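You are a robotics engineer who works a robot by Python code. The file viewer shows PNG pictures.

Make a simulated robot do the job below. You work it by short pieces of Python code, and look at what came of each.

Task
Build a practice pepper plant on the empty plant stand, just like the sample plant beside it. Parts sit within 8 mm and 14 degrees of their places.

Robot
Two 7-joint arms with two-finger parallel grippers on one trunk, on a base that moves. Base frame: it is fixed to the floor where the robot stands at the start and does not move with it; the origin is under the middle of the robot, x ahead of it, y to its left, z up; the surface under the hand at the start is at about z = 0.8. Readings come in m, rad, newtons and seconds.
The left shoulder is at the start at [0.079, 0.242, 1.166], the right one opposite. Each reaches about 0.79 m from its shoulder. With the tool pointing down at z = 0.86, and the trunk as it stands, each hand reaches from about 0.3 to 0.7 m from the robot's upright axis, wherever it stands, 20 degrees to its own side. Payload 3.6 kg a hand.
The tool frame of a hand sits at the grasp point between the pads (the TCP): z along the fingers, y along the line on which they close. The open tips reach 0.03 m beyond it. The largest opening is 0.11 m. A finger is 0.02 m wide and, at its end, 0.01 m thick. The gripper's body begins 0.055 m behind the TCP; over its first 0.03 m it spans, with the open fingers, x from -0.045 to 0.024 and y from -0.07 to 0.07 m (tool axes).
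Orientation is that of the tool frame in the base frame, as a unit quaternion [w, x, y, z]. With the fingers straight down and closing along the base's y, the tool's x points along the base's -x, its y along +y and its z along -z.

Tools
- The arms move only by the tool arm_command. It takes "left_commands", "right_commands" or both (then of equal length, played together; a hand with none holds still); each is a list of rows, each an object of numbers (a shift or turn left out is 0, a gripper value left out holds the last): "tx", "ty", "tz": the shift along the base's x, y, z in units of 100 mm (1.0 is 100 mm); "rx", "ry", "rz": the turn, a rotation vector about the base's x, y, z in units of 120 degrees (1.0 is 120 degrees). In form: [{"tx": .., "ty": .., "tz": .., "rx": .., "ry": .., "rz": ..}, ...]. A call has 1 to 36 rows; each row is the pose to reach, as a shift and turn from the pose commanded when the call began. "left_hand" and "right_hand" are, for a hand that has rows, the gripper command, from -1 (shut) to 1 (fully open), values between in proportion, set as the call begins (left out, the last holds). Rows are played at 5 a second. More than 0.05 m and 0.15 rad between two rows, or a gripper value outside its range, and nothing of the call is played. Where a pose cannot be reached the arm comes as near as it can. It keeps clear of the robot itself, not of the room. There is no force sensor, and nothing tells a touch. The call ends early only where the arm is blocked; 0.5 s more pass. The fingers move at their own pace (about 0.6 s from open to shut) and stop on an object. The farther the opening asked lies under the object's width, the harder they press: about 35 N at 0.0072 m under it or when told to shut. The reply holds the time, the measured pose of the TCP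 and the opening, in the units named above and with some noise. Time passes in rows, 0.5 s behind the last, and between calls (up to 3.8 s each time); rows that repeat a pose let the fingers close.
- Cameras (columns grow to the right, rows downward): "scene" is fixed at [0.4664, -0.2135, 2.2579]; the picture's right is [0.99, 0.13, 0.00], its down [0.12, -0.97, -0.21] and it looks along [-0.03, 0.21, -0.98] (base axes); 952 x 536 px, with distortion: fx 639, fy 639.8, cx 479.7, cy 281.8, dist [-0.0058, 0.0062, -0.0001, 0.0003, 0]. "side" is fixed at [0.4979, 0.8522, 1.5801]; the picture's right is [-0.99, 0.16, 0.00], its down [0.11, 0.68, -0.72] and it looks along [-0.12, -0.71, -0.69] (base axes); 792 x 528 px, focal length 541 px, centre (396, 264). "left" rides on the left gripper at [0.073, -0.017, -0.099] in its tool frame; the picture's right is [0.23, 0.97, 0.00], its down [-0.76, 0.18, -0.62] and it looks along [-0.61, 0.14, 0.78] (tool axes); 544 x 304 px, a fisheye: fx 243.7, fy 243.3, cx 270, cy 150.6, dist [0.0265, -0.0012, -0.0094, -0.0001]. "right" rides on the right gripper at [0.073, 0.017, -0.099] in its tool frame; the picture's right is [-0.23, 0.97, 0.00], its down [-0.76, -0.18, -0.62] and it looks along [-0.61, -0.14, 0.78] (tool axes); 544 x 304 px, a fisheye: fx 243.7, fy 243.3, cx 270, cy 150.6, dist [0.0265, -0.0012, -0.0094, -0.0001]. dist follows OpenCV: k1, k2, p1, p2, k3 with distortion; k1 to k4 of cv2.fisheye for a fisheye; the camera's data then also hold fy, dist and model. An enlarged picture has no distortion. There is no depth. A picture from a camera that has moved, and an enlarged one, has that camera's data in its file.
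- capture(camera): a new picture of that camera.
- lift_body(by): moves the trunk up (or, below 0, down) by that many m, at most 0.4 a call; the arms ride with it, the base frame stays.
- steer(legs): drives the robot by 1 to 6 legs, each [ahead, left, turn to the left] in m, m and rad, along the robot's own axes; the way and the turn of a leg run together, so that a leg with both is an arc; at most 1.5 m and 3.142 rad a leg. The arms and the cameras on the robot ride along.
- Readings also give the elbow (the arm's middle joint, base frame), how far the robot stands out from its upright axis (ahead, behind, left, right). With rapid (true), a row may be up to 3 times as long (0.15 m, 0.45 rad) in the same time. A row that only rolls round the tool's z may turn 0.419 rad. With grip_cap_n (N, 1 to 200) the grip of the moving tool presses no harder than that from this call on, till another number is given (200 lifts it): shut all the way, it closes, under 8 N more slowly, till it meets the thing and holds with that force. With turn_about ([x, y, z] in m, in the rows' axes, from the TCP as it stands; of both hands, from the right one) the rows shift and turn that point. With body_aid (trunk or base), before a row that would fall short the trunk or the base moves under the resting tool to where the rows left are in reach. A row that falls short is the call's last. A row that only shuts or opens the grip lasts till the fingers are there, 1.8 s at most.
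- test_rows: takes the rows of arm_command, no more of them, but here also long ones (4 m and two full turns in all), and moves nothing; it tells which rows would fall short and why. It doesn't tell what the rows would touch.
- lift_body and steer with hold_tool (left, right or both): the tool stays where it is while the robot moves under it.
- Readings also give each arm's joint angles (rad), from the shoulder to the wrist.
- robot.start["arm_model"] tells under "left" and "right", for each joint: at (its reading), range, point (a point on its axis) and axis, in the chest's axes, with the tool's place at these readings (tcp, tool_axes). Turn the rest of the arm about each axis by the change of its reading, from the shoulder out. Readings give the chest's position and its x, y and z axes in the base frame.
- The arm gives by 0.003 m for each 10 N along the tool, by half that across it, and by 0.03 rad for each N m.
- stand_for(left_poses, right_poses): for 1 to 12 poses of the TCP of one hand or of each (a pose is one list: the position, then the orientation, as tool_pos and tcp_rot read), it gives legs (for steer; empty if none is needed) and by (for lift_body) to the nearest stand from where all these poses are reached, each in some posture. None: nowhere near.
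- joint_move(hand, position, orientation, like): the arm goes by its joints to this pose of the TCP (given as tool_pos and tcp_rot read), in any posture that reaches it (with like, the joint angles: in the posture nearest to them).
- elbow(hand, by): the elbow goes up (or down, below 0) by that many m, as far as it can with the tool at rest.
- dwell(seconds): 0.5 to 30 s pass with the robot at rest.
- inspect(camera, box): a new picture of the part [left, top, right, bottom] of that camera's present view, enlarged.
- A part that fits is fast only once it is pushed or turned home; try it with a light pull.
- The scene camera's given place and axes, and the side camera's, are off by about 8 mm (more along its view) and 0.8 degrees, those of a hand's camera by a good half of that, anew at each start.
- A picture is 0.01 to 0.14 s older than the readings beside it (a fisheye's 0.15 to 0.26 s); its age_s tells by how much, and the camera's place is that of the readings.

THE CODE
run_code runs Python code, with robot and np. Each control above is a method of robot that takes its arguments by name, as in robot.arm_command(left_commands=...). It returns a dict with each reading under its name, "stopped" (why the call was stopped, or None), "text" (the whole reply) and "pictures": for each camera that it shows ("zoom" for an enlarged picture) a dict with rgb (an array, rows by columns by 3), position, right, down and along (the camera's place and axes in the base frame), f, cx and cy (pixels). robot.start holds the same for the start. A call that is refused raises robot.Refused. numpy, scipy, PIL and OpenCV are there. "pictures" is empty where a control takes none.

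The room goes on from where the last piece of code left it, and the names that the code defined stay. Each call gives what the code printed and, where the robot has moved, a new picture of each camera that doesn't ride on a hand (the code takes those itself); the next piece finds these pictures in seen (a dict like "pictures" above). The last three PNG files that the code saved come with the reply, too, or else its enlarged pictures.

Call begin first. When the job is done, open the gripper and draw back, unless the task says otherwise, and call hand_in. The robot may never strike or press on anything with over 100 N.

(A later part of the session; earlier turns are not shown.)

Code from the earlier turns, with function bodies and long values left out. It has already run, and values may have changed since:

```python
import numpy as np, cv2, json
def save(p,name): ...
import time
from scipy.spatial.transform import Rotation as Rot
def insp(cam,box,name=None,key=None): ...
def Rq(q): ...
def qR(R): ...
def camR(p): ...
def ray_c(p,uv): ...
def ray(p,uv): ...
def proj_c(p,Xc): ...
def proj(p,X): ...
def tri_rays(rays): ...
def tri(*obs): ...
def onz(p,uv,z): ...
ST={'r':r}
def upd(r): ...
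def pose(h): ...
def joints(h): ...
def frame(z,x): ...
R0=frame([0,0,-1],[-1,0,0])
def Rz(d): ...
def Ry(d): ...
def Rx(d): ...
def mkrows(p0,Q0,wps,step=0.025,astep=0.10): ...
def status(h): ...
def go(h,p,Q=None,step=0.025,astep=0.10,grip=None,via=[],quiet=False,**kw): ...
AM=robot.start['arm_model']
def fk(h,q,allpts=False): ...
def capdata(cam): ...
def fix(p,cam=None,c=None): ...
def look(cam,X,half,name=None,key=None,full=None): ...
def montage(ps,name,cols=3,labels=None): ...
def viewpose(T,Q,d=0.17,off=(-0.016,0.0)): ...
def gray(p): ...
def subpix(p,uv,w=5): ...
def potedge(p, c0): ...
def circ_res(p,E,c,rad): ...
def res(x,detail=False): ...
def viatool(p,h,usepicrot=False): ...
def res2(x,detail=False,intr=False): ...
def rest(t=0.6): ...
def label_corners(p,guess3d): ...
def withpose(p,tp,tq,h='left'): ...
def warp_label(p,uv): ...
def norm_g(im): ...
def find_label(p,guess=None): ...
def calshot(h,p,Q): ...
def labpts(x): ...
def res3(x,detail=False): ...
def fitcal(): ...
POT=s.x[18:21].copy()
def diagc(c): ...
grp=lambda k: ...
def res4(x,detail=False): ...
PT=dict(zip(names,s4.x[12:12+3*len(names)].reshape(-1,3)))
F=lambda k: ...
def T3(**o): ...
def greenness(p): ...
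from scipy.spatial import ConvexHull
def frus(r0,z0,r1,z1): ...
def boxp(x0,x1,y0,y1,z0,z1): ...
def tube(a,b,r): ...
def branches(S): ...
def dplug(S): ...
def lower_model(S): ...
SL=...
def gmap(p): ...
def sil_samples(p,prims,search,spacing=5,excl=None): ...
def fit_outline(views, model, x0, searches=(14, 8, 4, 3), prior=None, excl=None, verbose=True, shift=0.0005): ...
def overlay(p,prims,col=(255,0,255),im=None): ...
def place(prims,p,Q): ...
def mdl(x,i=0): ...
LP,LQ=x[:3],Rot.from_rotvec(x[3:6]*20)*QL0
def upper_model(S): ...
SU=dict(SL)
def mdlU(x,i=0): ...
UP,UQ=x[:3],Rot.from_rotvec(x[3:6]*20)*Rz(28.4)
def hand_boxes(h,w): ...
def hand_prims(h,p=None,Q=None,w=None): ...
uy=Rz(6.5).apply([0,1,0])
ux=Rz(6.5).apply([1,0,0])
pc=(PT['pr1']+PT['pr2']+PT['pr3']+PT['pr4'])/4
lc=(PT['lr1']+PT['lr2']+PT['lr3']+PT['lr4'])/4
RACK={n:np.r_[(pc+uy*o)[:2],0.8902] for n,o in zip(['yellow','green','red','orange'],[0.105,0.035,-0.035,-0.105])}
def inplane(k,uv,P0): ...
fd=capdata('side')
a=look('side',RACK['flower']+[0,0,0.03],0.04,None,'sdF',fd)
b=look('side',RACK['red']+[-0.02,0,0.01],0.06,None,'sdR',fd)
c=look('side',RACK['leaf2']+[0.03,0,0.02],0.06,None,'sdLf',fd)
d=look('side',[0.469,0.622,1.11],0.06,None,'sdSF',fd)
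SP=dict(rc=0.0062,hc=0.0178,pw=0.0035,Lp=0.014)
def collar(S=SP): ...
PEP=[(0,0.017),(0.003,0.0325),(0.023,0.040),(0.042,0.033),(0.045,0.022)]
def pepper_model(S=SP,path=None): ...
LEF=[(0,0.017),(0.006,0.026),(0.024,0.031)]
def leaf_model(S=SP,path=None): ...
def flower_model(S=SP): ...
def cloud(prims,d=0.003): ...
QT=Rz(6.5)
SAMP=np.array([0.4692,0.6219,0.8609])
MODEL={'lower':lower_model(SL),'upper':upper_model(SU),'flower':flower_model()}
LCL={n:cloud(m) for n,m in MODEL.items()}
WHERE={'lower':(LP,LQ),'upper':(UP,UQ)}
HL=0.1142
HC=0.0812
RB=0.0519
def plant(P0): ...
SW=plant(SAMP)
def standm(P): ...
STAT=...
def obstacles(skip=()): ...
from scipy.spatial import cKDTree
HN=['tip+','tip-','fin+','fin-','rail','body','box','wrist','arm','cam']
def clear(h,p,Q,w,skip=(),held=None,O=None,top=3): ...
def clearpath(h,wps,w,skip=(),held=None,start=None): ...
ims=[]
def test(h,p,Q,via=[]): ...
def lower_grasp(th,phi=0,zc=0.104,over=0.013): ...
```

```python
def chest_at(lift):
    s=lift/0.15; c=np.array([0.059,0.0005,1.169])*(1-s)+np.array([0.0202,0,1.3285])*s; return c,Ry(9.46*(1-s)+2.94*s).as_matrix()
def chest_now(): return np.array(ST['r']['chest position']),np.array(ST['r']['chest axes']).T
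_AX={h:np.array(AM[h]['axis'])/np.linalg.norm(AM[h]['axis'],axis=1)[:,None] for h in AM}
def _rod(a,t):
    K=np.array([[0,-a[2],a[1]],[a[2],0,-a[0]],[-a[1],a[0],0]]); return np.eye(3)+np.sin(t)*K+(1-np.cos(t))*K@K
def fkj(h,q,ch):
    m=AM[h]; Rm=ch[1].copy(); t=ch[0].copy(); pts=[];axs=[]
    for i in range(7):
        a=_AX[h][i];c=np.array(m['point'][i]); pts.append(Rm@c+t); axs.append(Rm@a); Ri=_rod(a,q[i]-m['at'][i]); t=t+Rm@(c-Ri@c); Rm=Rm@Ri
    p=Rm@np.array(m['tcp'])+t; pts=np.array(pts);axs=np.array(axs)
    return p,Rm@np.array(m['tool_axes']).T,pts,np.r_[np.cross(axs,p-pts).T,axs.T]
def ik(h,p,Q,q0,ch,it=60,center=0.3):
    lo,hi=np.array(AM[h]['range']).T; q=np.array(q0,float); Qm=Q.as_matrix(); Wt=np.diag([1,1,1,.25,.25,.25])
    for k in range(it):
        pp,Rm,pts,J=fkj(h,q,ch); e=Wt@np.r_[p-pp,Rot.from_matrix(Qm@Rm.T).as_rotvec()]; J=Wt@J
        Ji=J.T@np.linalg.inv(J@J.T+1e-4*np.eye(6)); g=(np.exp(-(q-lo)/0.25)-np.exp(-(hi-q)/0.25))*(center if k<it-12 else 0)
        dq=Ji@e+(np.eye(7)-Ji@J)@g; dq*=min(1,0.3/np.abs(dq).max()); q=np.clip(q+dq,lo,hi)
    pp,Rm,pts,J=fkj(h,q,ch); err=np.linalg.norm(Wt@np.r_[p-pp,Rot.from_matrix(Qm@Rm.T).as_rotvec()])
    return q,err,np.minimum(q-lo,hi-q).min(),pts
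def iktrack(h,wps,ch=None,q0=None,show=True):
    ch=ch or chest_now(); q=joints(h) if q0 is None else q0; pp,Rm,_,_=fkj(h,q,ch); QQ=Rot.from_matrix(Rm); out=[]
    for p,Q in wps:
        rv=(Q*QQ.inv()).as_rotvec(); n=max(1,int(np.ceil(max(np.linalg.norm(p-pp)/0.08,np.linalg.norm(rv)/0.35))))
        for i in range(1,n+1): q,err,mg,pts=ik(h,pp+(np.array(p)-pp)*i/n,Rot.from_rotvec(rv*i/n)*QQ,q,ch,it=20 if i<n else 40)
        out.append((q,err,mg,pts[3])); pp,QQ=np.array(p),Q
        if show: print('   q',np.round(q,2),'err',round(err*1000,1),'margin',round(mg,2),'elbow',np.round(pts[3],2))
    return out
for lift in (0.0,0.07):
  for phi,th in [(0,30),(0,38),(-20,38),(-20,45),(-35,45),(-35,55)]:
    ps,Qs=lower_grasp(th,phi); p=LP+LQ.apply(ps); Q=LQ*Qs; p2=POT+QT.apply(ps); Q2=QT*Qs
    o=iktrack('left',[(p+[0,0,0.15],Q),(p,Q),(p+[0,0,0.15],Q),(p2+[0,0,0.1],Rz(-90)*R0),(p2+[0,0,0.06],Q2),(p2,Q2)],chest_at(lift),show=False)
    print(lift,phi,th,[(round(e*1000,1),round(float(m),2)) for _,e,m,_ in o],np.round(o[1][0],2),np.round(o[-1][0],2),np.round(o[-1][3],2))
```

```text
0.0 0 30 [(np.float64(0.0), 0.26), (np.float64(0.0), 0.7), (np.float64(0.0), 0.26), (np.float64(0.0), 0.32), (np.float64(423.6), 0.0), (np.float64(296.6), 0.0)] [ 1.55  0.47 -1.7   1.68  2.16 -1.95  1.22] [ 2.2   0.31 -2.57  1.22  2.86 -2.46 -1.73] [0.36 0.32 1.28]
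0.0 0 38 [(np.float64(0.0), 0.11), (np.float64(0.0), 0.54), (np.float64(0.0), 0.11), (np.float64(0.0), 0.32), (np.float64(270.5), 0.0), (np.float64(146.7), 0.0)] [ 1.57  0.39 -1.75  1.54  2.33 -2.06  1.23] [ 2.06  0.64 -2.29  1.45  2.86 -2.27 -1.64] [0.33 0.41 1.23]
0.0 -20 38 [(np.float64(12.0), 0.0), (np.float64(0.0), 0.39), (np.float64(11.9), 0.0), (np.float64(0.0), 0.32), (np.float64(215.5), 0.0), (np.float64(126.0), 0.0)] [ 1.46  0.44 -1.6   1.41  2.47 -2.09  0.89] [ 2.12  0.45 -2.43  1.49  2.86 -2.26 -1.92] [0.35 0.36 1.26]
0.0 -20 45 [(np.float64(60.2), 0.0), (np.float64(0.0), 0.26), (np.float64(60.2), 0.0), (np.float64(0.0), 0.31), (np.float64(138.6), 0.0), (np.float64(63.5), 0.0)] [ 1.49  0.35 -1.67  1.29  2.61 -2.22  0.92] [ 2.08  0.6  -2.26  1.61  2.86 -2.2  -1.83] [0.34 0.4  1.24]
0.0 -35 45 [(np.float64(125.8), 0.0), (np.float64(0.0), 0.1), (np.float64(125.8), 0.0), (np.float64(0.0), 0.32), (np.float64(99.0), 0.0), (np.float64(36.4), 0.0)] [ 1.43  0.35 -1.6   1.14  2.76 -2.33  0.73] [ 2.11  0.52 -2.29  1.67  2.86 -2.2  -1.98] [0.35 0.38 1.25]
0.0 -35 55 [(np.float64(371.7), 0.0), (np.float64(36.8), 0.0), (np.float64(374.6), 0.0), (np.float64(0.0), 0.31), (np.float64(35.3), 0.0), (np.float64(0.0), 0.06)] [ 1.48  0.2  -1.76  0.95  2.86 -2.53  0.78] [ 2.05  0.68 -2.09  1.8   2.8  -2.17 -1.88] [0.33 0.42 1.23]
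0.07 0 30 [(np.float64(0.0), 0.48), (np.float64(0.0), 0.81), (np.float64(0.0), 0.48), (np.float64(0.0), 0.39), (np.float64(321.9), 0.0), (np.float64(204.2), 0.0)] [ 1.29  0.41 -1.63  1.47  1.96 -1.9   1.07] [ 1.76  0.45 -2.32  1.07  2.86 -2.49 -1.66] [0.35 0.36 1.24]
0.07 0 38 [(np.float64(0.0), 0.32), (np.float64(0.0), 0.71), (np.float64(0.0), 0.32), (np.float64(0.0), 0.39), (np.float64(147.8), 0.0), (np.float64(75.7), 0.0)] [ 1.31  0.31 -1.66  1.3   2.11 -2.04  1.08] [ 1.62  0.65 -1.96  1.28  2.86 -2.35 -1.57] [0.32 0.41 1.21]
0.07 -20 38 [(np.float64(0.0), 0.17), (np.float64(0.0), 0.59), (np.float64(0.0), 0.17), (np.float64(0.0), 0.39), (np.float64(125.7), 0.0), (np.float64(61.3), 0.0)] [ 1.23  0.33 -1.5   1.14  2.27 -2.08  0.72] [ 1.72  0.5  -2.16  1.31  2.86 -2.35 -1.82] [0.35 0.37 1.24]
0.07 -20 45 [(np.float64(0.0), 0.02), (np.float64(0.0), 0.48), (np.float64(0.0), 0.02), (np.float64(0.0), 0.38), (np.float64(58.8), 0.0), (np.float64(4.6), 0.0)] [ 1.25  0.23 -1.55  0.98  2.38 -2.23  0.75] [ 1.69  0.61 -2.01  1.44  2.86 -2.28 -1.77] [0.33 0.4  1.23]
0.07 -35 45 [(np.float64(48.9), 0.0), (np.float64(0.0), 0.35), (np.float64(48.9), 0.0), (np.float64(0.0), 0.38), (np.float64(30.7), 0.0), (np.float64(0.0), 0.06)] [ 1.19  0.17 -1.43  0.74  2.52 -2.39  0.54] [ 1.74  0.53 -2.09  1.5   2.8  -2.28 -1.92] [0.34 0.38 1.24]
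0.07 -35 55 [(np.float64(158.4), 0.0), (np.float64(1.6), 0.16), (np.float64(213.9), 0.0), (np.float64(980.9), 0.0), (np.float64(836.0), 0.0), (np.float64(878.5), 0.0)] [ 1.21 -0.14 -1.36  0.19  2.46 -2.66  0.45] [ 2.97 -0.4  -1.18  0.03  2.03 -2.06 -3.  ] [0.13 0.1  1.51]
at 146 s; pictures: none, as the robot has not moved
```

```python
rng=np.random.default_rng(0)
def ik_all(h,p,Q,ch,n=14):
    lo,hi=np.array(AM[h]['range']).T; sols=[]
    for i in range(n):
        q0=np.array([1.5,0.6,-1.6,1.6,0,0,0])+np.r_[rng.normal(0,0.4,4),rng.uniform(-2.6,2.6,3)]; q0=np.clip(q0,lo,hi)
        q,e,m,pts=ik(h,p,Q,q0,ch,it=50)
        if e<0.001 and not any(np.abs(q-s[0])[4:].max()<1.0 for s in sols): sols.append((q,m,pts[3]))
    return sorted(sols,key=lambda s:-s[1])
t0=time.time()
for h in ('left','right'):
  for phi,th,flip in [(0,33,0),(-20,42,0),(-35,50,0),(-35,40,0),(-35,50,1)]:
    ps,Qs=lower_grasp(th,phi)
    if flip: Qs=Qs*Rz(180)
    p=LP+LQ.apply(ps); Q=LQ*Qs; p2=POT+QT.apply(ps); Q2=QT*Qs; ch=chest_at(0.07)
    print(h,phi,th,flip,clear(h,p,Q,0.045,top=2))
    for q,m,el in ik_all(h,p,Q,ch,8): print('    pick',np.round(q,2),round(m,2),np.round(el,2))
    for q,m,el in ik_all(h,p2+[0,0,0.03],Q2,ch,8): print('    place',np.round(q,2),round(m,2),np.round(el,2))
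print(time.time()-t0)
```

```text
left 0 33 0 [(10.9, 'flower', 'box'), (11.2, 'lower', 'tip+')]
    pick [ 1.21  0.37 -1.51  1.41 -2.55  2.07  2.86] 0.15 [0.33 0.33 1.11]
    place [ 1.7   0.61 -2.09  1.25 -1.71  2.44 -0.28] 0.42 [0.33 0.4  1.23]
left -20 42 0 [(11.2, 'lower', 'tip-'), (13.4, 'flower', 'box')]
    pick [ 1.22  0.27 -1.49  1.05  2.32 -2.2   0.76] 0.54 [0.34 0.3  1.11]
    pick [ 1.43  0.25 -1.93  1.05 -1.82  1.87  2.49] 0.51 [0.36 0.29 1.16]
    place [ 1.77  0.58 -2.07  1.43 -1.89  2.37 -0.36] 0.49 [0.33 0.39 1.25]
left -35 50 0 [(11.2, 'lower', 'tip+'), (14.0, 'table', '')]
    pick [ 1.33  0.05 -1.92  0.56 -1.95  2.27  1.83] 0.45 [0.35 0.23 1.12]
    pick [ 1.21  0.06 -1.46  0.56  2.57 -2.52  0.54] 0.29 [0.34 0.23 1.1 ]
    place [ 1.84  0.6  -2.08  1.62 -1.95  2.23 -0.36] 0.48 [0.33 0.4  1.27]
    place [ 1.83  0.6  -2.07  1.62  2.78 -2.24 -1.91] 0.08 [0.33 0.4  1.27]
left -35 40 0 [(11.2, 'lower', 'tip-'), (14.4, 'table', '')]
    pick [ 1.38  0.24 -1.9   0.88 -1.7   1.95  2.14] 0.64 [0.35 0.29 1.14]
    place [ 1.82  0.48 -2.17  1.46 -1.96  2.39 -0.54] 0.4 [0.35 0.36 1.26]
left -35 50 1 [(11.2, 'lower', 'tip-'), (14.0, 'table', '')]
    pick [ 1.33  0.05 -1.9   0.56 -1.98  2.28 -1.32] 0.45 [0.35 0.23 1.12]
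    pick [ 1.19  0.06 -1.38  0.56  2.54 -2.57 -2.56] 0.29 [0.34 0.23 1.1 ]
    place [ 1.76  0.63 -1.97  1.62 -2.08  2.34  2.73] 0.27 [0.33 0.4  1.25]
    place [ 1.84  0.6  -2.08  1.62  2.78 -2.23  1.23] 0.08 [0.33 0.4  1.27]
right 0 33 0 [(10.9, 'flower', 'box'), (11.2, 'lower', 'tip+')]
    pick [ 1.18 -0.27 -1.39  0.74  1.84 -1.68  2.11] 0.13 [ 0.32 -0.13  1.1 ]
    pick [ 1.33 -0.27 -1.76  0.74 -1.83  1.47 -1.96] 0.13 [ 0.33 -0.13  1.14]
right -20 42 0 [(11.2, 'lower', 'tip-'), (13.4, 'flower', 'box')]
right -35 50 0 [(11.2, 'lower', 'tip+'), (14.0, 'table', '')]
right -35 40 0 [(11.2, 'lower', 'tip-'), (14.4, 'table', '')]
right -35 50 1 [(11.2, 'lower', 'tip-'), (14.0, 'table', '')]
3.2037758827209473
at 146 s; pictures: none, as the robot has not moved
```

```python
go('left',[0.40,0.22,1.25],R0)
pg=np.array([0.42,0.16,1.22]); Qg=Rz(-40)*R0
q,e,m,pts=ik('left',pg,Qg,[1.8,0.6,-1.9,1.6,-1.8,1.8,2.4],chest_now()); print(q,e,m)
qa=joints('left')
for s_ in np.linspace(0,1,7): 
    p_,R_,pts,_=fkj('left',qa+(q-qa)*s_,chest_now()); print(np.round(p_,3),np.round(pts[3],2))
r=upd(robot.joint_move(hand='left',position=pg.tolist(),orientation=qR(Qg),like=q.tolist())); status('left')
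r=upd(robot.lift_body(by=-0.08)); status('left'); status('right'); print(chest_now())
```

```text
left at [0.3997 0.218  1.2497] err mm [-0.3 -2.  -0.3] deg [ 0.2292  0.1146 -0.1146] w 0.1098 stopped None
[ 1.582   0.6574 -1.2547  1.891  -2.3902  2.3621  2.7982] 2.5888685401043388e-16 0.20372347464811869
[0.401 0.218 1.25 ] [0.23 0.45 1.46]
[0.52  0.14  1.296] [0.25 0.45 1.44]
[0.533 0.046 1.4  ] [0.26 0.44 1.42]
[ 0.434 -0.014  1.432] [0.28 0.43 1.4 ]
[ 0.356 -0.001  1.349] [0.29 0.42 1.38]
[0.374 0.074 1.252] [0.3  0.42 1.35]
[0.42 0.16 1.22] [0.3  0.41 1.33]
left pos [0.4197 0.1603 1.2201] z [-0.0019  0.0007 -1.    ] x [-0.7686  0.6397  0.0019] w 0.1098 q [ 1.602  0.66  -1.265  1.888 -2.37   2.356  2.806] elb [0.3027, 0.4149, 1.3282] stopped None
left pos [0.4206 0.1596 1.141 ] z [-0.0007 -0.0019 -1.    ] x [-0.7674  0.6412 -0.0007] w 0.1098 q [ 1.646  0.684 -1.279  1.958 -2.332  2.321  2.875] elb [0.3142, 0.4166, 1.2501] stopped None
right pos [ 0.4172 -0.36    1.0718] z [ 0.002  0.    -1.   ] x [-1.     0.    -0.002] w 0.1099 q [ 1.892  1.232 -1.799  1.958 -2.094  1.85  -3.011] elb [0.1834, -0.5243, 1.2701] stopped None
(array([0.0338, 0.0001, 1.2518]), array([[ 0.9954,  0.    ,  0.0953],
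       [ 0.    ,  1.    ,  0.    ],
       [-0.0953,  0.    ,  0.9954]]))
at 156 s; pictures: scene, side
```

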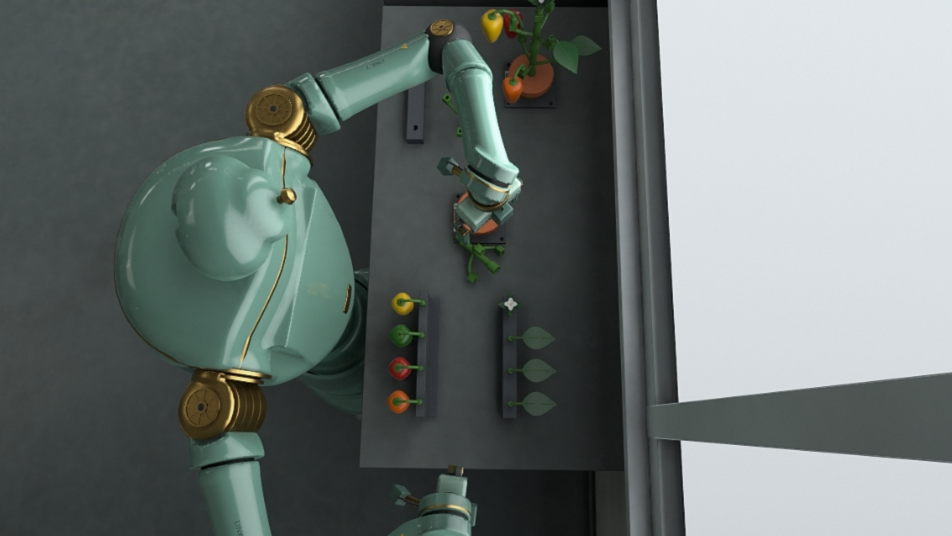

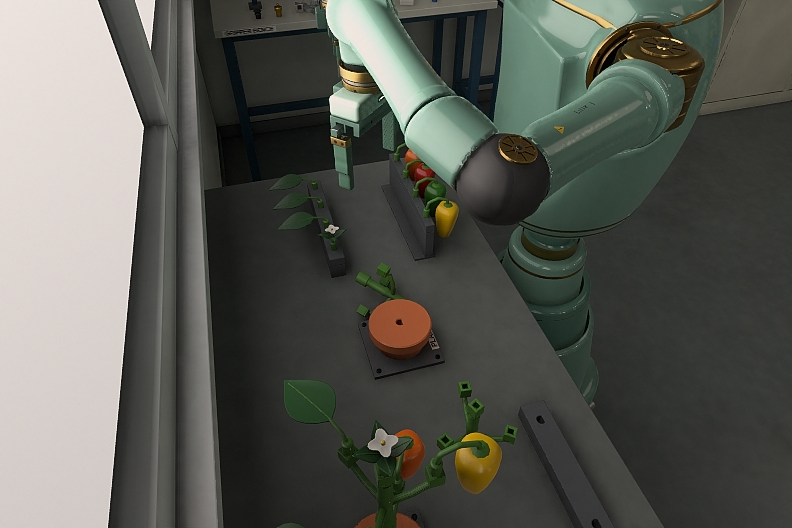

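```python
def gw(w): return float(np.clip(w/0.055-1,-1,1))
ps,Qs=lower_grasp(42,-20,0.104,0.014); pG=LP+LQ.apply(ps); QG=LQ*Qs; p2=POT+QT.apply(ps); Q2=QT*Qs
pre=pG-QG.apply([0,0,0.05])
wps=[(pre+[0,0,0.06],QG),(pre,QG),(pG,QG),(pG+[0,-0.005,0.16],QG),(p2+[0.02,-0.05,0.1],Rz(-90)*R0),(p2+[0,0,0.06],Q2),(p2,Q2)]
iktrack('left',wps); print(test('left',*wps[-1],via=wps[:-1])); print(clearpath('left',wps[:3],0.045))
go('left',pre,QG,via=wps[:1],grip=gw(0.045)); rest(0.8); status('left')
f=capdata('left'); a=F(look('left',LP+LQ.apply([0,0,0.09]),0.06,None,'G0',f)); b=F(look('side',pG,0.09))
montage([overlay(a,place(MODEL['lower'],LP,LQ)+hand_prims('left')[:2]),overlay(b,place(MODEL['lower'],LP,LQ)+hand_prims('left'))],'a.png')
```

```text
q [ 1.52  0.25 -1.77  1.04 -2.    2.19  2.34] err 0.0 margin 0.66 elbow [0.36 0.29 1.2 ]
   q [ 1.41  0.19 -1.79  0.89 -2.01  2.08  2.31] err 0.0 margin 0.59 elbow [0.35 0.27 1.17]
   q [ 1.31  0.24 -1.75  0.97 -2.04  1.99  2.41] err 0.0 margin 0.59 elbow [0.34 0.29 1.14]
   q [ 1.64  0.35 -1.77  1.29 -1.92  2.21  2.48] err 0.0 margin 0.52 elbow [0.36 0.32 1.24]
   q [ 1.79  0.86 -1.68  2.02 -2.09  1.85  2.14] err 0.0 margin 0.5 elbow [0.28 0.46 1.28]
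   q [ 1.81  0.57 -2.11  1.42 -1.86  2.4  -0.4 ] err 0.0 margin 0.46 elbow [0.33 0.39 1.28]
   q [ 1.65  0.55 -2.05  1.34 -1.92  2.32 -0.37] err 0.0 margin 0.52 elbow [0.33 0.38 1.23]
every row is in reach
[(63.3, 'lower', 'tip+'), (27.1, 'lower', 'tip-'), (11.2, 'lower', 'tip-')]
left at [0.4733 0.1289 0.9006] err mm [ 0.7766  0.2372 -2.3581] deg [-0.0814  0.3009 -0.1758] w 0.0451 stopped None
left pos [0.4735 0.1289 0.9011] z [-0.5327  0.0741 -0.843 ] x [-0.5626  0.7131  0.4182] w 0.0451 q [ 1.346  0.202 -1.632  0.895 -2.204  2.187  2.264] elb [0.3498, 0.2763, 1.1511] stopped None
at 159 s; pictures: scene, side, a.png
```

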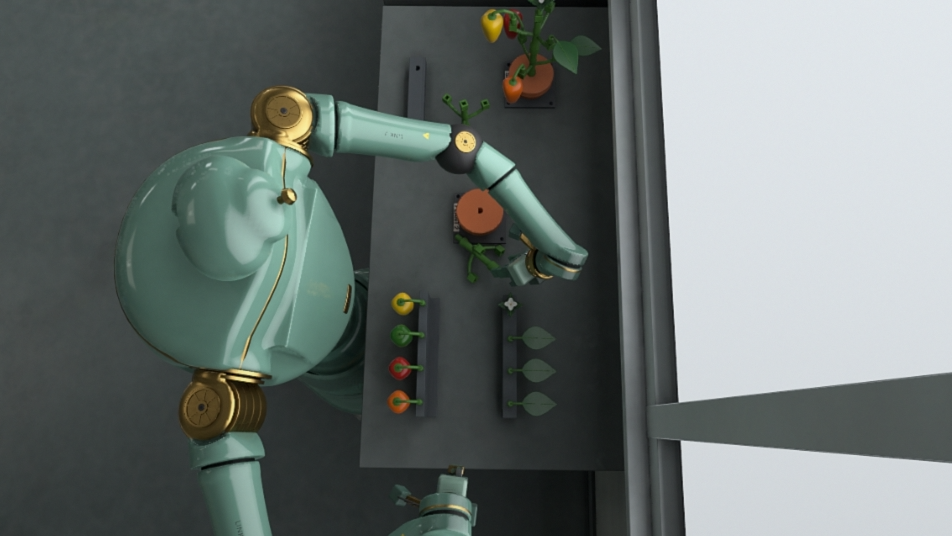

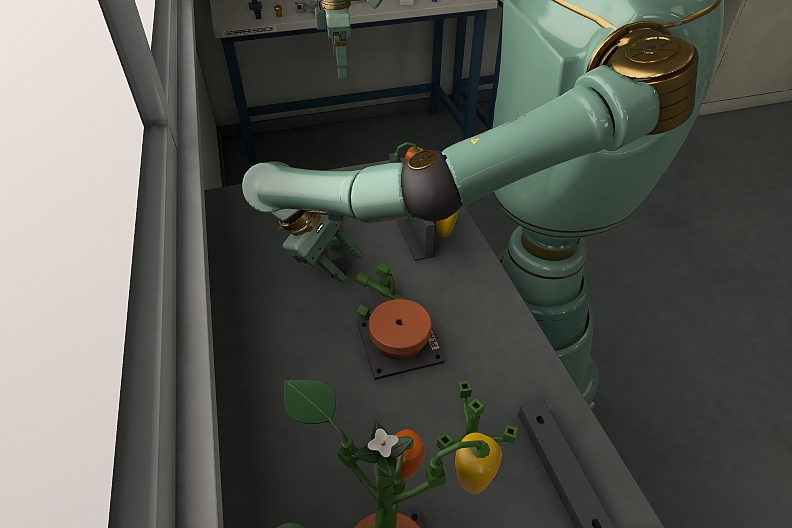

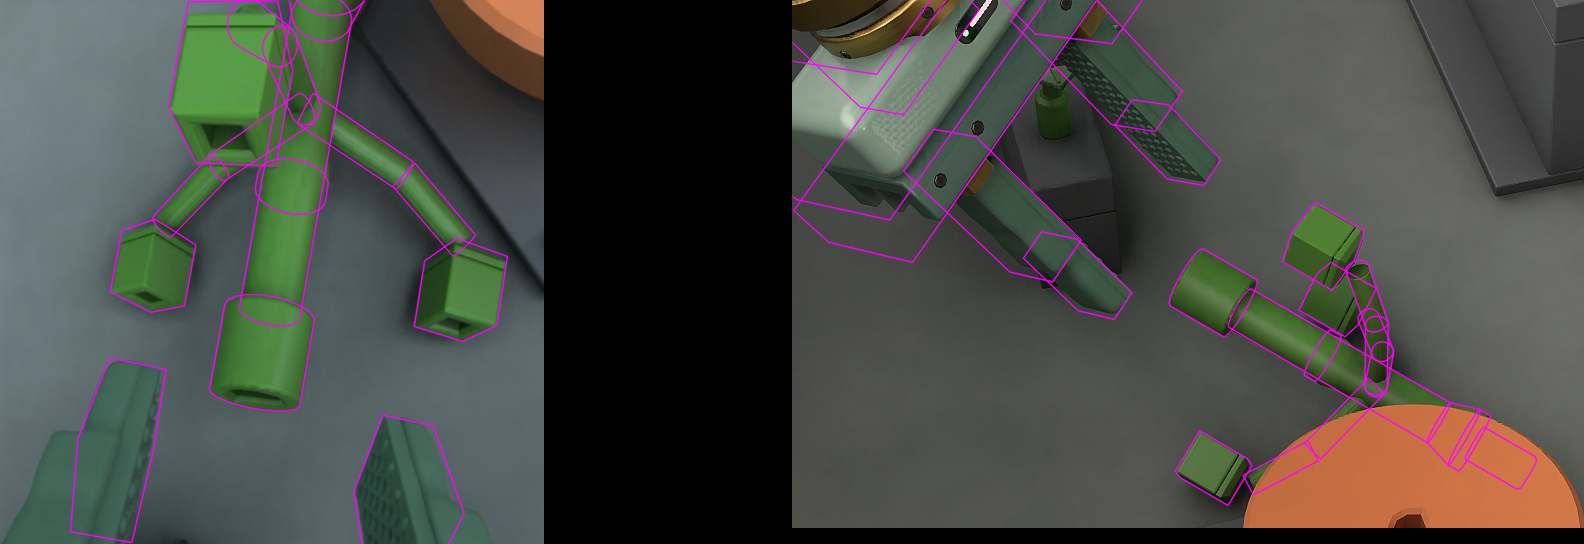

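```python
def hold(h,g,n=4,cap=None):
    a={h+'_commands':[{}]*0+[dict(tx=0.0)]*n,h+'_hand':g}
    if cap is not None: a['grip_cap_n']=cap
    r=upd(robot.arm_command(**a)); print(h,'width',r[h+'_gripper_width'],'pos',r[h+'_tool_pos'],r['stopped']); return r
def rel(h,d,rv=(0,0,0),about=None,step=0.004,astep=0.05,grip=None,extra=1,**kw):
    d=np.array(d,float); w=Rot.from_rotvec(np.radians(rv)); p0,Q0=pose(h)
    n=max(1,int(np.ceil(max(np.linalg.norm(d)/step,np.radians(np.linalg.norm(rv))/astep)))); rows=[]
    for i in range(1,n+1):
        s_=i/n; wi=Rot.from_rotvec(np.radians(rv)*s_); t=d*s_
        if about is not None: t=t+wi.apply(p0-about)-(p0-about)
        v=wi.as_rotvec()/np.radians(120); rows.append(dict(tx=float(t[0]*10),ty=float(t[1]*10),tz=float(t[2]*10),rx=float(v[0]),ry=float(v[1]),rz=float(v[2])))
    rows+=[rows[-1]]*extra; a={h+'_commands':rows}
    if grip is not None: a[h+'_hand']=grip
    r=upd(robot.arm_command(**a,**kw)); p1,Q1=pose(h)
    print(h,'moved mm',np.round((p1-p0)*1000,1),'of',np.round(t*1000,1),'turn',np.round(np.degrees((Q1*Q0.inv()).as_rotvec()),1),'at',p1,'w',r[h+'_gripper_width'],r['stopped']); return r
go('left',pG,QG,step=0.008); rest()
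b=F(look('side',pG,0.06)); a=F(look('left',pG,0.045))
hold('left',-1,6,cap=10); hold('left',-1,4,cap=200)
d=F(look('side',pG,0.06)); c=F(look('left',pG,0.045))
montage([overlay(x,place(MODEL['lower'],LP,LQ)) for x in(a,b,c,d)],'a.png',2)
```

```text
left at [0.4444 0.1307 0.8608] err mm [-1.6241 -1.6814  0.0788] deg [-0.0453 -0.2211 -0.16  ] w 0.0451 stopped None
left width 0.0221 pos [0.4441, 0.1303, 0.8611] None
left width 0.0212 pos [0.4445, 0.1309, 0.861] None
at 166 s; pictures: scene, side, a.png
```

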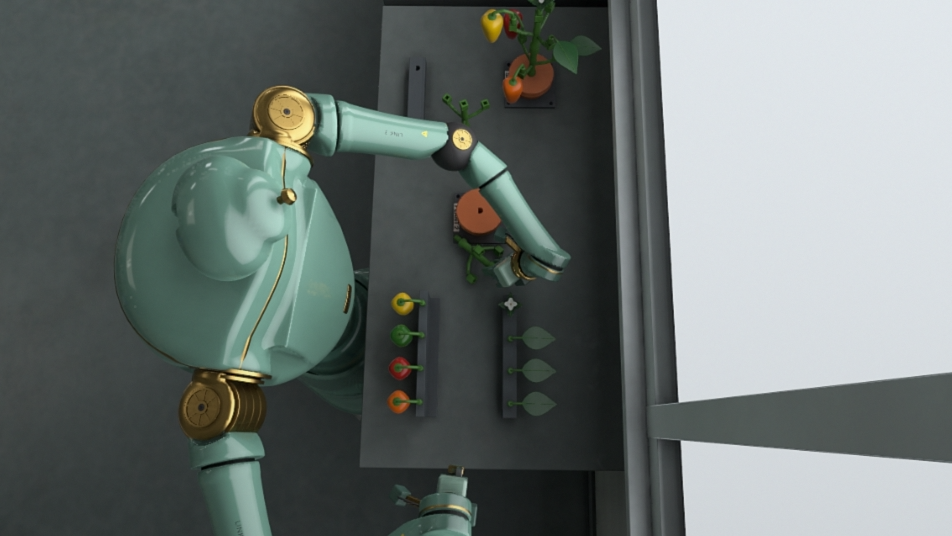

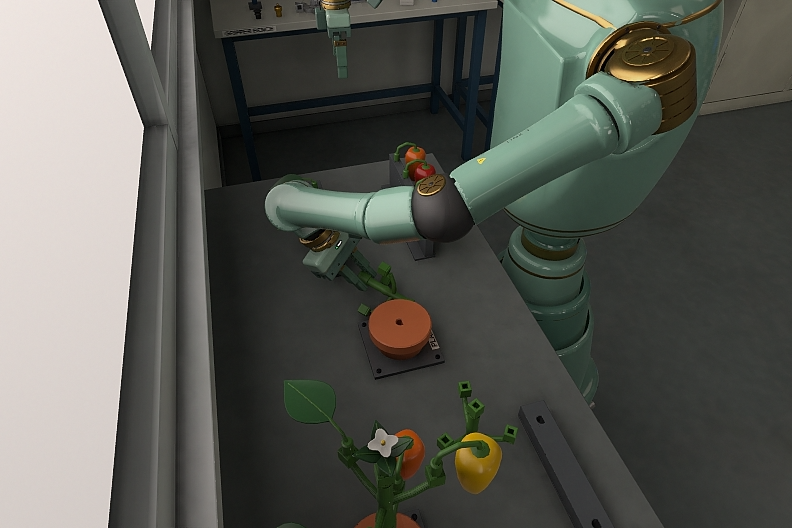

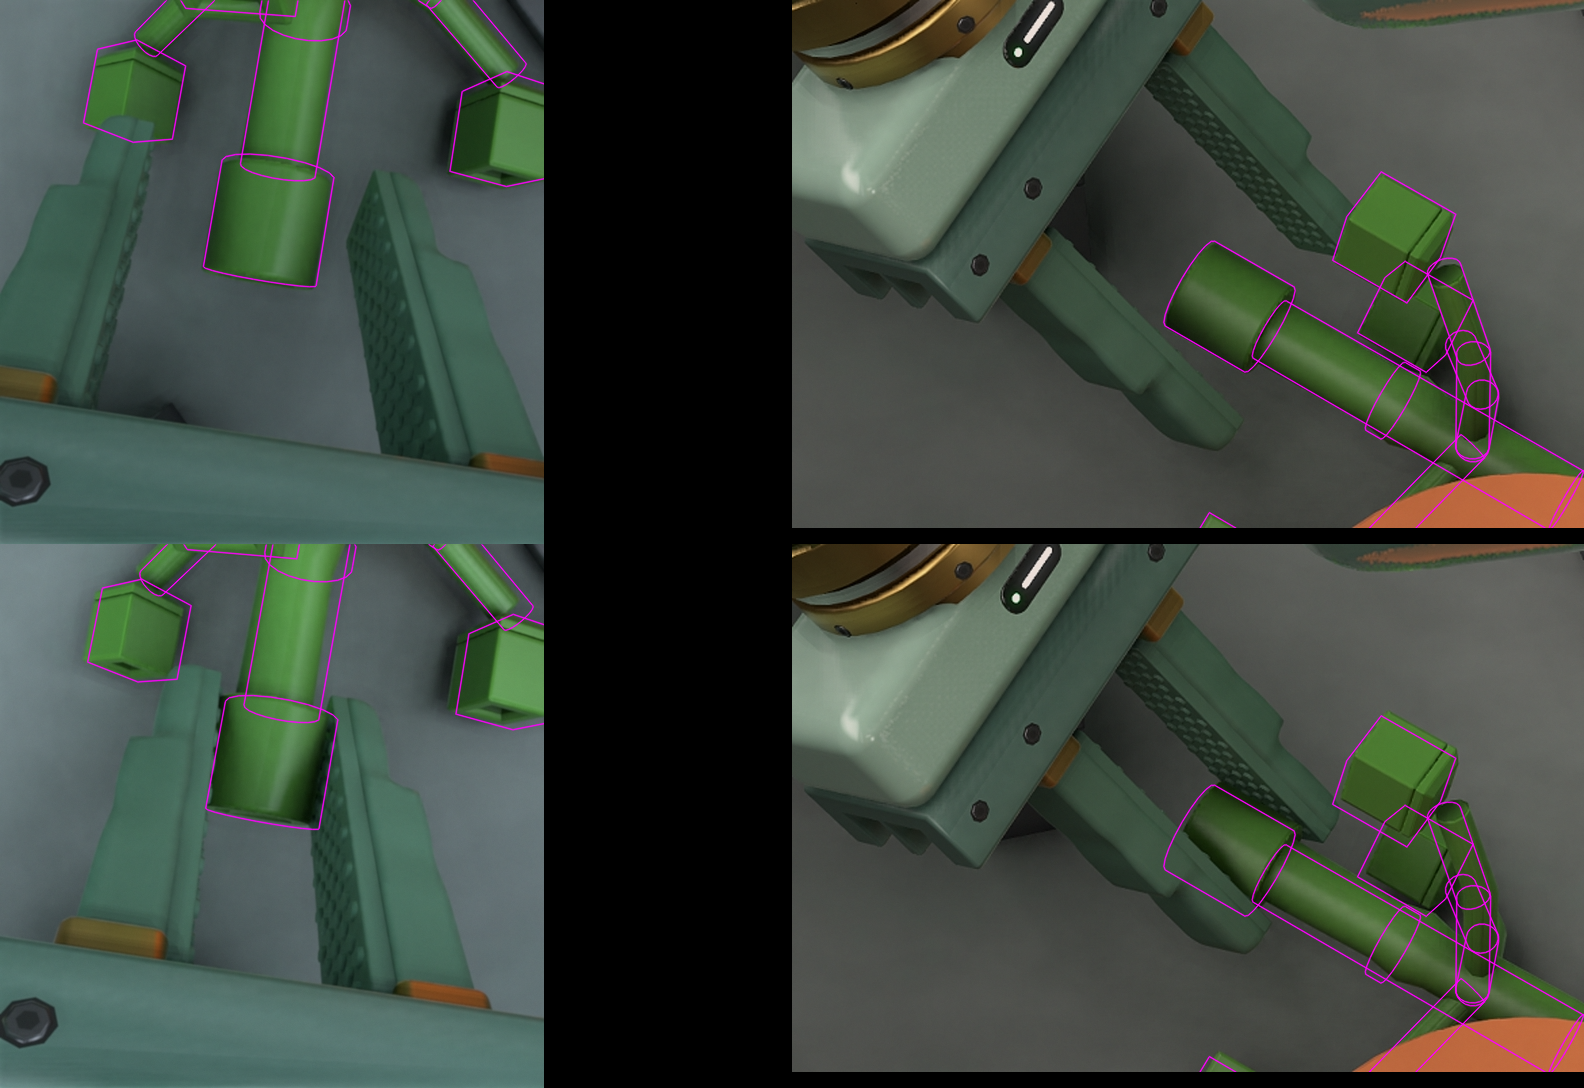

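```python
p,Q=pose('left'); HELD={'left':('lower',Q.inv().apply(LP-p),Q.inv()*LQ)}
rel('left',[-0.002,-0.004,0.03],step=0.005); rel('left',[0,0,0.09],step=0.012); rest(0.8)
def heldpose(h):
    p,Q=pose(h); n,t,R_=HELD[h]; return p+Q.apply(t),Q*R_
def fitpose(n,P,Q,views,searches=(14,7,3),model=None,sp=0.01,sa=10,**kw):
    M=model or MODEL[n]; c=np.array([0,0,0.04 if n in('lower','upper') else 0.01])
    def pq(x): 
        Qn=Rot.from_rotvec(x[3:6]*20)*Q; return P+Q.apply(c)+x[:3]-Qn.apply(c),Qn
    x,V=fit_outline(views,lambda x,i:place(M,*pq(x)),np.zeros(6),searches=searches,prior=lambda x:np.r_[x[:3]/sp,x[3:]*20/np.radians(sa)],**kw)
    Pn,Qn=pq(x); print('  change mm',np.round((Pn-P)*1000,1),'deg',np.round(np.degrees(x[3:]*20),2),'->',Pn,'ZYX',np.round(Qn.as_euler('ZYX',degrees=True),2)); return Pn,Qn,V
P,Qo=heldpose('left'); C=P+Qo.apply([0,0,0.05])
V=[F(look('left',C+Qo.apply([0,0,0.03]),0.07)),F(look('side',C,0.08)),F(look('scene',C,0.08))]
Pn,Qn,V=fitpose('lower',P,Qo,V)
montage([overlay(v,place(MODEL['lower'],Pn,Qn)) for v in V],'a.png',2)
```

```text
left moved mm [-1.6 -1.6 30.3] of [-2. -4. 30.] turn [0. 0. 0.] at [0.4429 0.1293 0.8913] w 0.0212 None
left moved mm [-0.5 -0.5 90.1] of [ 0.  0. 90.] turn [-0.  -0.  -0.1] at [0.4424 0.1288 0.9814] w 0.0212 None
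fit: [(269, 0.26), (313, 0.3), (304, 0.3)] shifts mm [-0.8  0.7  0.4]
  change mm [-1.8 -3.  -0. ] deg [0.35 0.23 0.22] -> [0.3531 0.1888 0.9408] ZYX [142.97 -75.61   0.41]
at 170 s; pictures: scene, side, a.png
```

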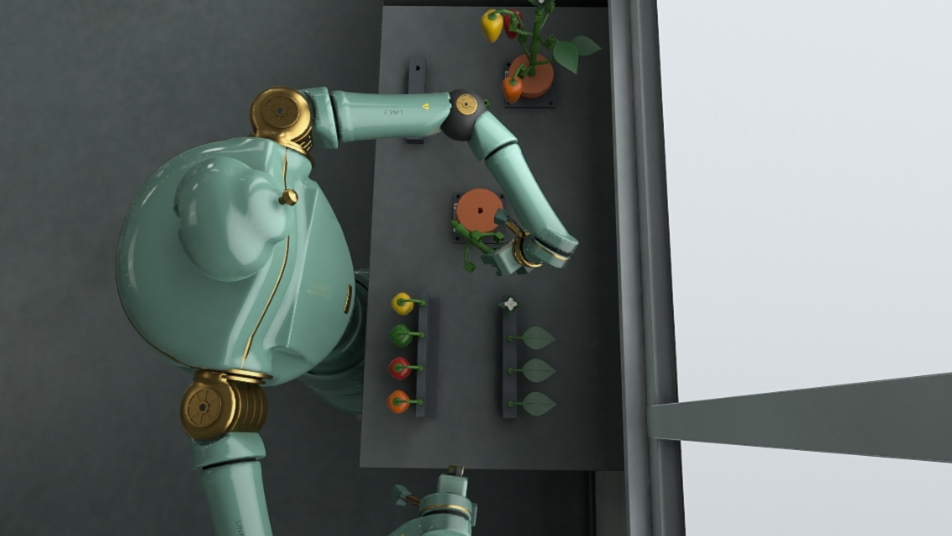

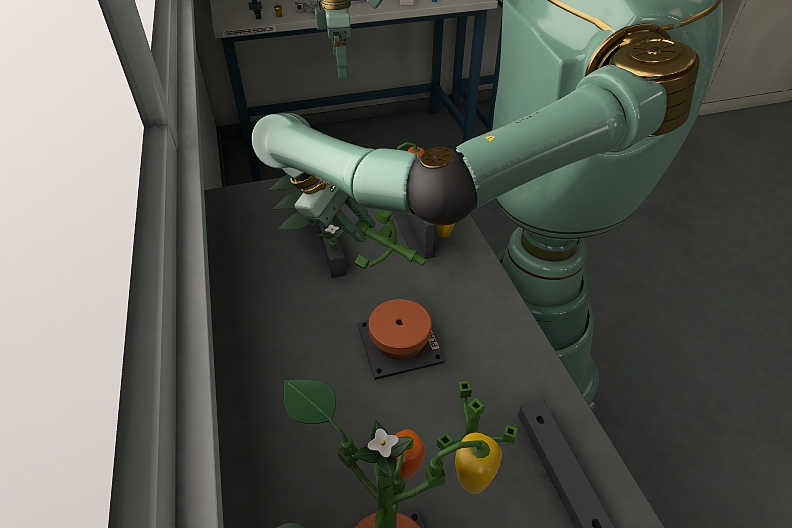

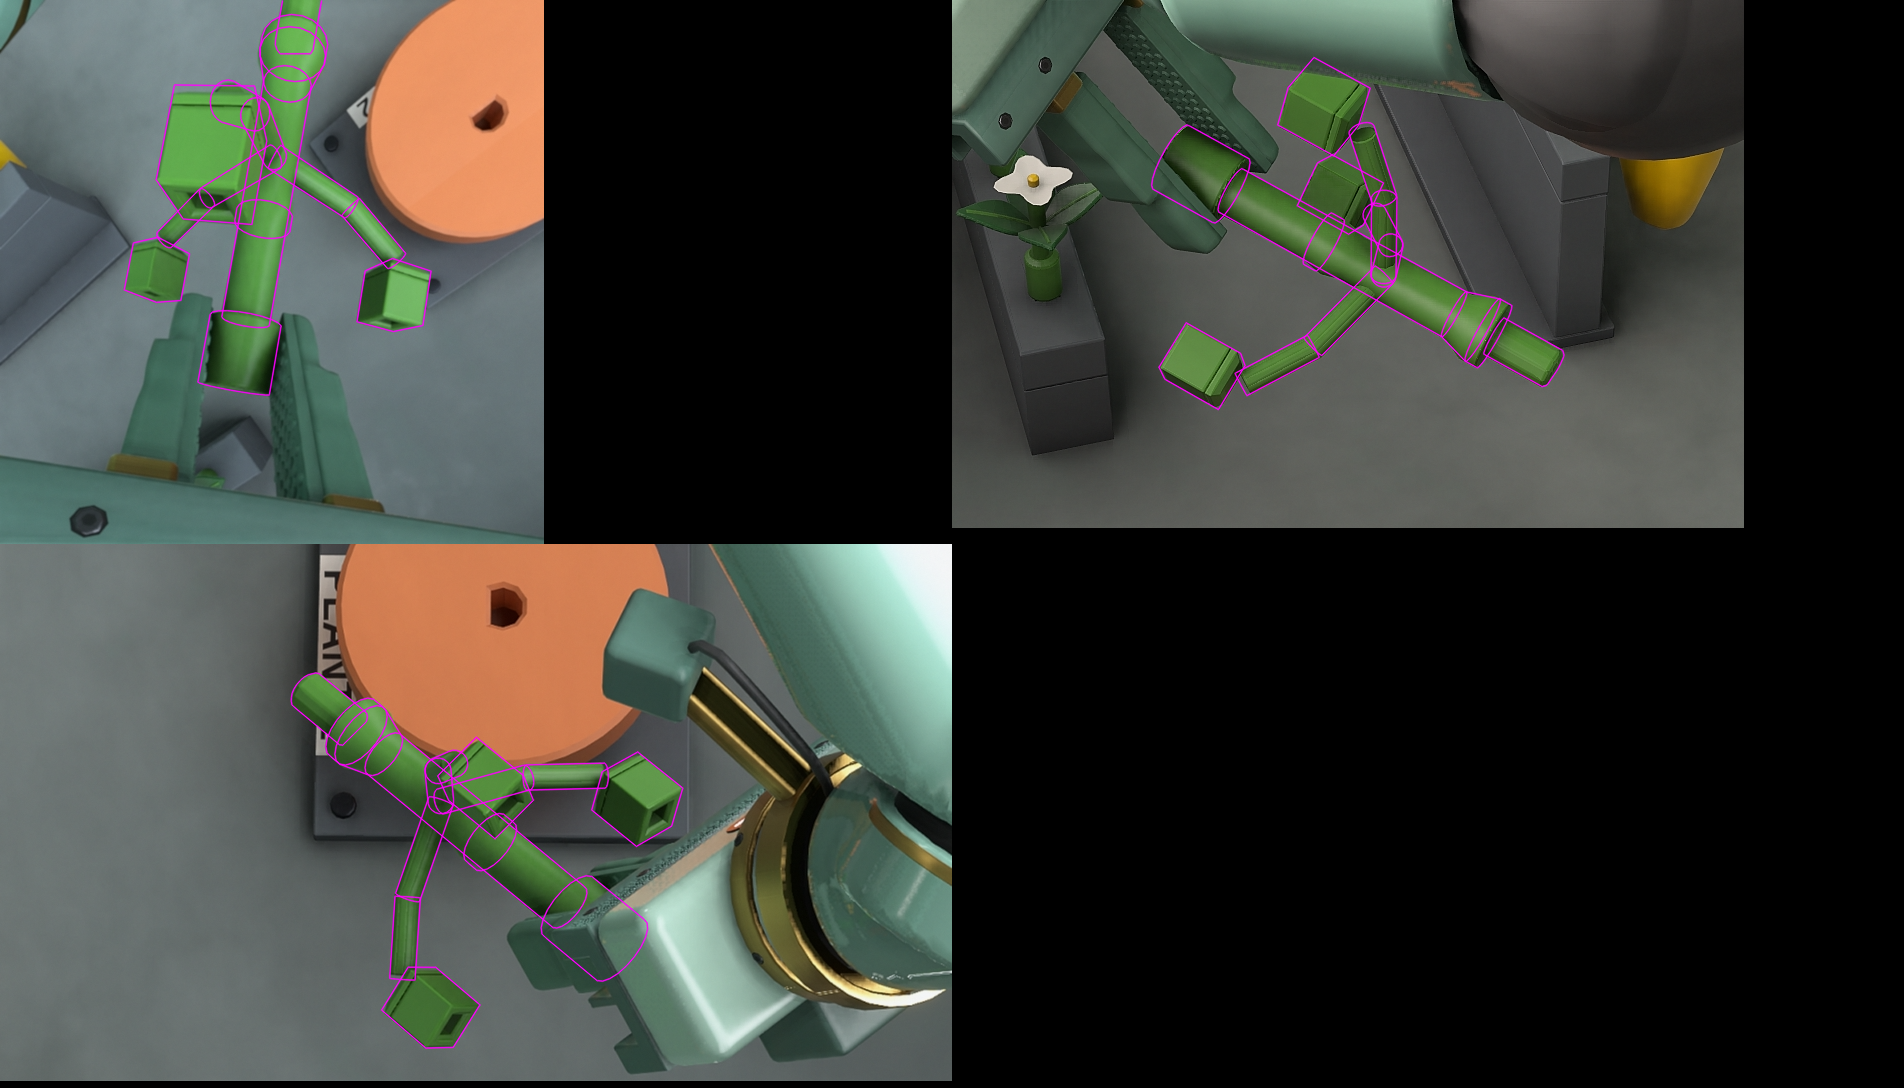

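```python
def setheld(h,n,P,Qo):
    p,Q=pose(h); HELD[h]=(n,Q.inv().apply(P-p),Q.inv()*Qo); print('held',n,np.round(HELD[h][1]*1000,1),np.round(HELD[h][2].as_euler('ZYX',degrees=True),1))
def toolfor(h,P,Qo):
    n,t,R_=HELD[h]; Q=Qo*R_.inv(); return np.array(P)-Q.apply(t),Q
setheld('left','lower',Pn,Qn); WHERE.pop('lower')
p2,Q2=toolfor('left',POT+[0,0,0.042],QT); p,Q=pose('left')
wps=[(p+[0,0.02,0.06],Q),(p2+[0.02,-0.04,0.05],Rz(-95)*Rx(-10)*R0),(p2+[0,0,0.03],Q2),(p2,Q2)]
print(clearpath('left',wps,0.022,held=HELD['left'])); print(test('left',*wps[-1],via=wps[:-1])); _=iktrack('left',wps)
```

```text
held lower [76.2 -0.9 86. ] [-28.8  44.6 159.1]
[(77.0, 'pot', 'HELD'), (105.7, 'pot', 'HELD'), (50.8, 'pot', 'HELD'), (20.8, 'pot', 'HELD')]
every row is in reach
   q [ 1.69  0.43 -1.76  1.37 -1.93  2.27  2.46] err 0.0 margin 0.55 elbow [0.35 0.35 1.25]
   q [ 1.8   0.82 -1.72  1.88 -1.99  1.94  1.9 ] err 0.0 margin 0.63 elbow [0.29 0.45 1.27]
   q [ 1.86  0.57 -2.13  1.43 -1.85  2.43 -0.42] err 0.0 margin 0.43 elbow [0.33 0.39 1.28]
   q [ 1.77  0.56 -2.09  1.4  -1.88  2.39 -0.4 ] err 0.0 margin 0.47 elbow [0.33 0.39 1.26]
at 170 s; pictures: scene, side
```

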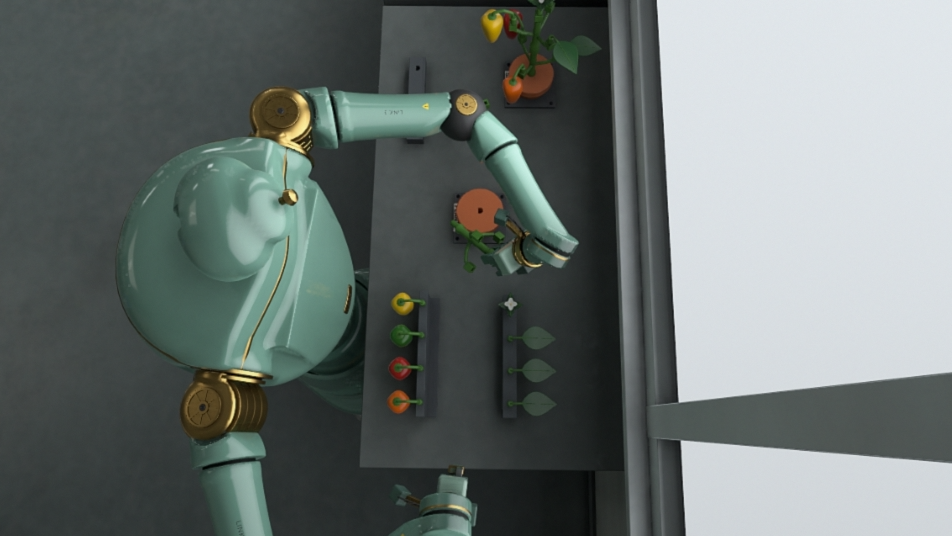

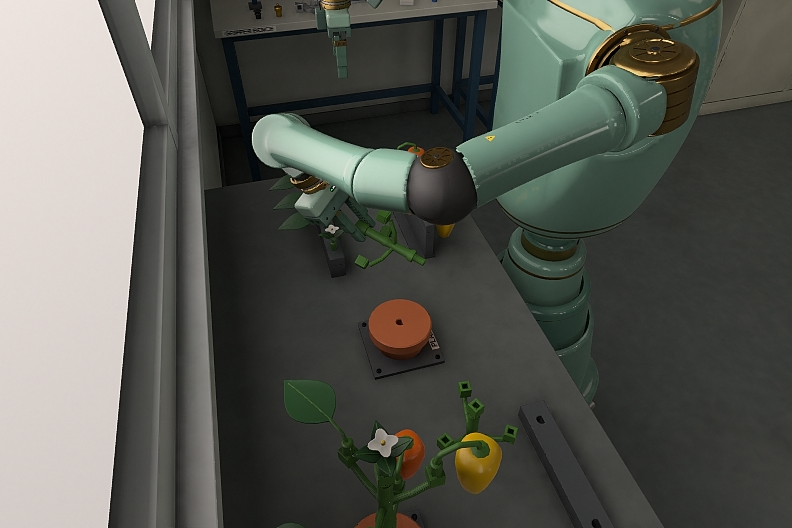

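```python
go('left',*wps[1],via=wps[:1]); status('left'); go('left',*wps[3],via=wps[2:3]); status('left')
Qv=Rz(-5)*Rx(55)*R0; pv=viewpose(POT+[0,0,0.03],Qv,0.17,(-0.0,0)); print(pv)
wv=[(np.array([0.40,-0.1,1.08]),Rx(25)*R0),(pv,Qv)]
print(clearpath('right',wv,0.11)); t=test('right',*wv[-1],via=wv[:-1]); print(t); _=iktrack('right',wv)
```

```text
left at [0.4217 0.2157 1.0679] err mm [-0.5702 -0.4507  0.9468] deg [-0.0137 -0.1758  0.2822] w 0.0212 stopped None
left pos [0.4217 0.2157 1.0679] z [-0.17    0.0141 -0.9853] x [0.0822 0.9966 0.    ] w 0.0212 q [ 1.656  0.82  -1.527  1.883 -2.143  2.1    1.847] elb [0.289, 0.4487, 1.2422] stopped None
left at [0.4033 0.2563 1.017 ] err mm [1.0298 0.1493 0.0468] deg [-0.0564 -0.003  -0.1732] w 0.0212 stopped None
left pos [0.4033 0.2563 1.017 ] z [-0.7253  0.1745 -0.6659] x [ 0.6461 -0.1612 -0.746 ] w 0.0212 q [ 1.772  0.56  -2.089  1.398 -1.881  2.389 -0.401] elb [0.3308, 0.3843, 1.2632] stopped None
[0.3772 0.1211 0.9884]
[(125.6, 'orange', 'tip-'), (65.6, 'yellow', 'rail')]
every row is in reach
   q [ 1.68  0.81 -1.57  2.1  -1.81  1.37 -2.27] err 0.0 margin 0.42 elbow [ 0.29 -0.45  1.25]
   q [ 1.21  0.35 -1.56  1.88 -2.28  0.7  -1.66] err 0.0 margin 0.58 elbow [ 0.33 -0.32  1.11]
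at 178 s; pictures: scene, side
```

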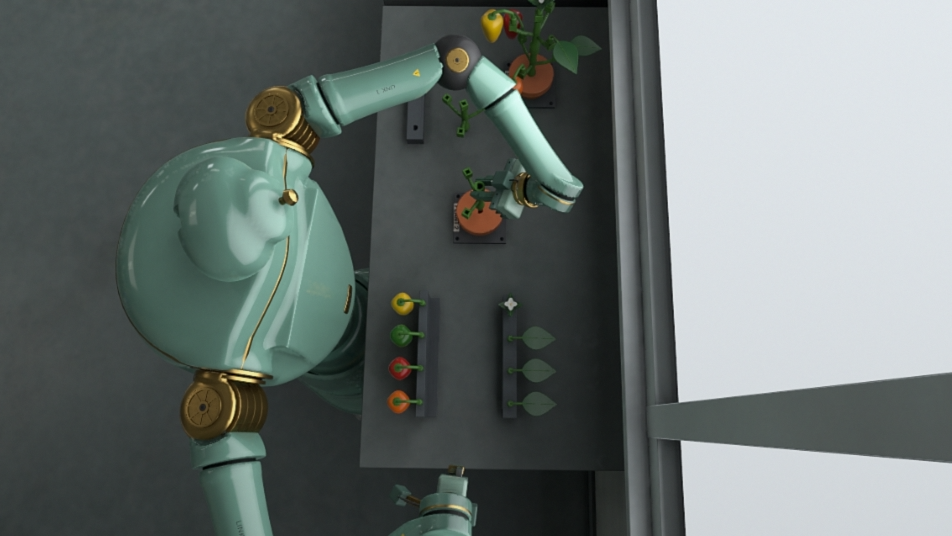

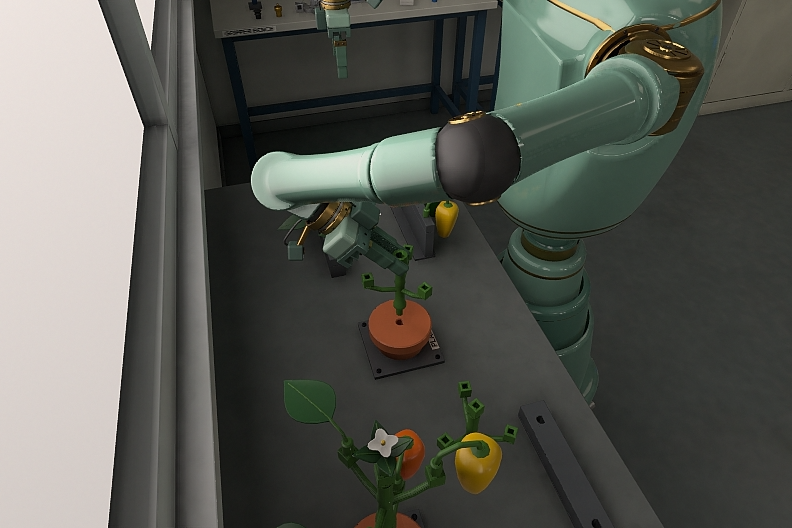

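```python
Qv=Rz(-12)*Rx(58)*R0; pv=viewpose(POT+[0,0,0.03],Qv,0.215,(-0.0,0)); print(pv)
wv=[(np.array([0.40,-0.1,1.08]),Rx(25)*R0),(pv,Qv)]
def dyn_obst(h):
    o='left' if h=='right' else 'right'; X=[cloud(hand_prims(o),0.008)]
    if HELD.get(o): P,Qo=heldpose(o); X.append(Qo.apply(LCL[HELD[o][0]])+P)
    return np.concatenate(X)
_cp=clearpath
def clearpath(h,wps,w,skip=(),held=None,start=None):
    STAT['other']=dyn_obst(h)
    try: return _cp(h,wps,w,skip,held,start)
    finally: STAT.pop('other')
c=clearpath('right',wv,0.11); t=test('right',*wv[-1],via=wv[:-1]); print(c,t)
assert min(x[0] for x in c)>25 and 'every' in t
go('right',pv,Qv,via=wv[:1]); rest(1.0); status('right'); status('left')
def views(C,half,cams=('right','side','scene','left')): 
    return [F(look(c,C,half)) for c in cams]
P,Qo=heldpose('left'); C=P+[0,0,0.035]
V=views(C,0.085)
Pn,Qn,V=fitpose('lower',P,Qo,V)
ring=lambda P,r:[(frus(r,0,r,0.00001)+P,1)]
montage([overlay(v,place(MODEL['lower'],Pn,Qn)+ring(POT,0.0518)) for v in V],'a.png',2)
save(look('right',POT+[0,0,0.02],0.03),'b.png')
```

```text
[0.3514 0.0815 1.0048]
[(125.6, 'orange', 'tip-'), (45.3, 'yellow', 'fin-')] every row is in reach
right at [0.3525 0.0799 1.0027] err mm [ 1.0686 -1.5919 -2.1144] deg [-0.0295 -0.0422 -0.2294] w 0.1099 stopped None
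right pos [0.3526 0.0799 1.0026] z [ 0.1791  0.8278 -0.5316] x [-0.9777  0.2102 -0.002 ] w 0.1099 q [ 1.025  0.496 -1.428  2.126 -2.611  0.836 -1.499] elb [0.2861, -0.3654, 1.0821] stopped None
left pos [0.4029 0.2563 1.0143] z [-0.7253  0.1745 -0.6659] x [ 0.6461 -0.1612 -0.746 ] w 0.0212 q [ 1.761  0.555 -2.091  1.388 -1.881  2.384 -0.403] elb [0.3363, 0.3838, 1.2604] stopped None
fit: [(292, 0.54), (237, 0.49), (156, 0.81), (264, 0.67)] shifts mm [-0.  -0.1  0.2  0.5  1.   0.8]
  change mm [-0.2 -1.1  1.4] deg [-0.42  0.05 -0.01] -> [0.3898 0.2588 0.9017] ZYX [ 6.31  0.1  -0.46]
at 183 s; pictures: scene, side, a.png, b.png
```

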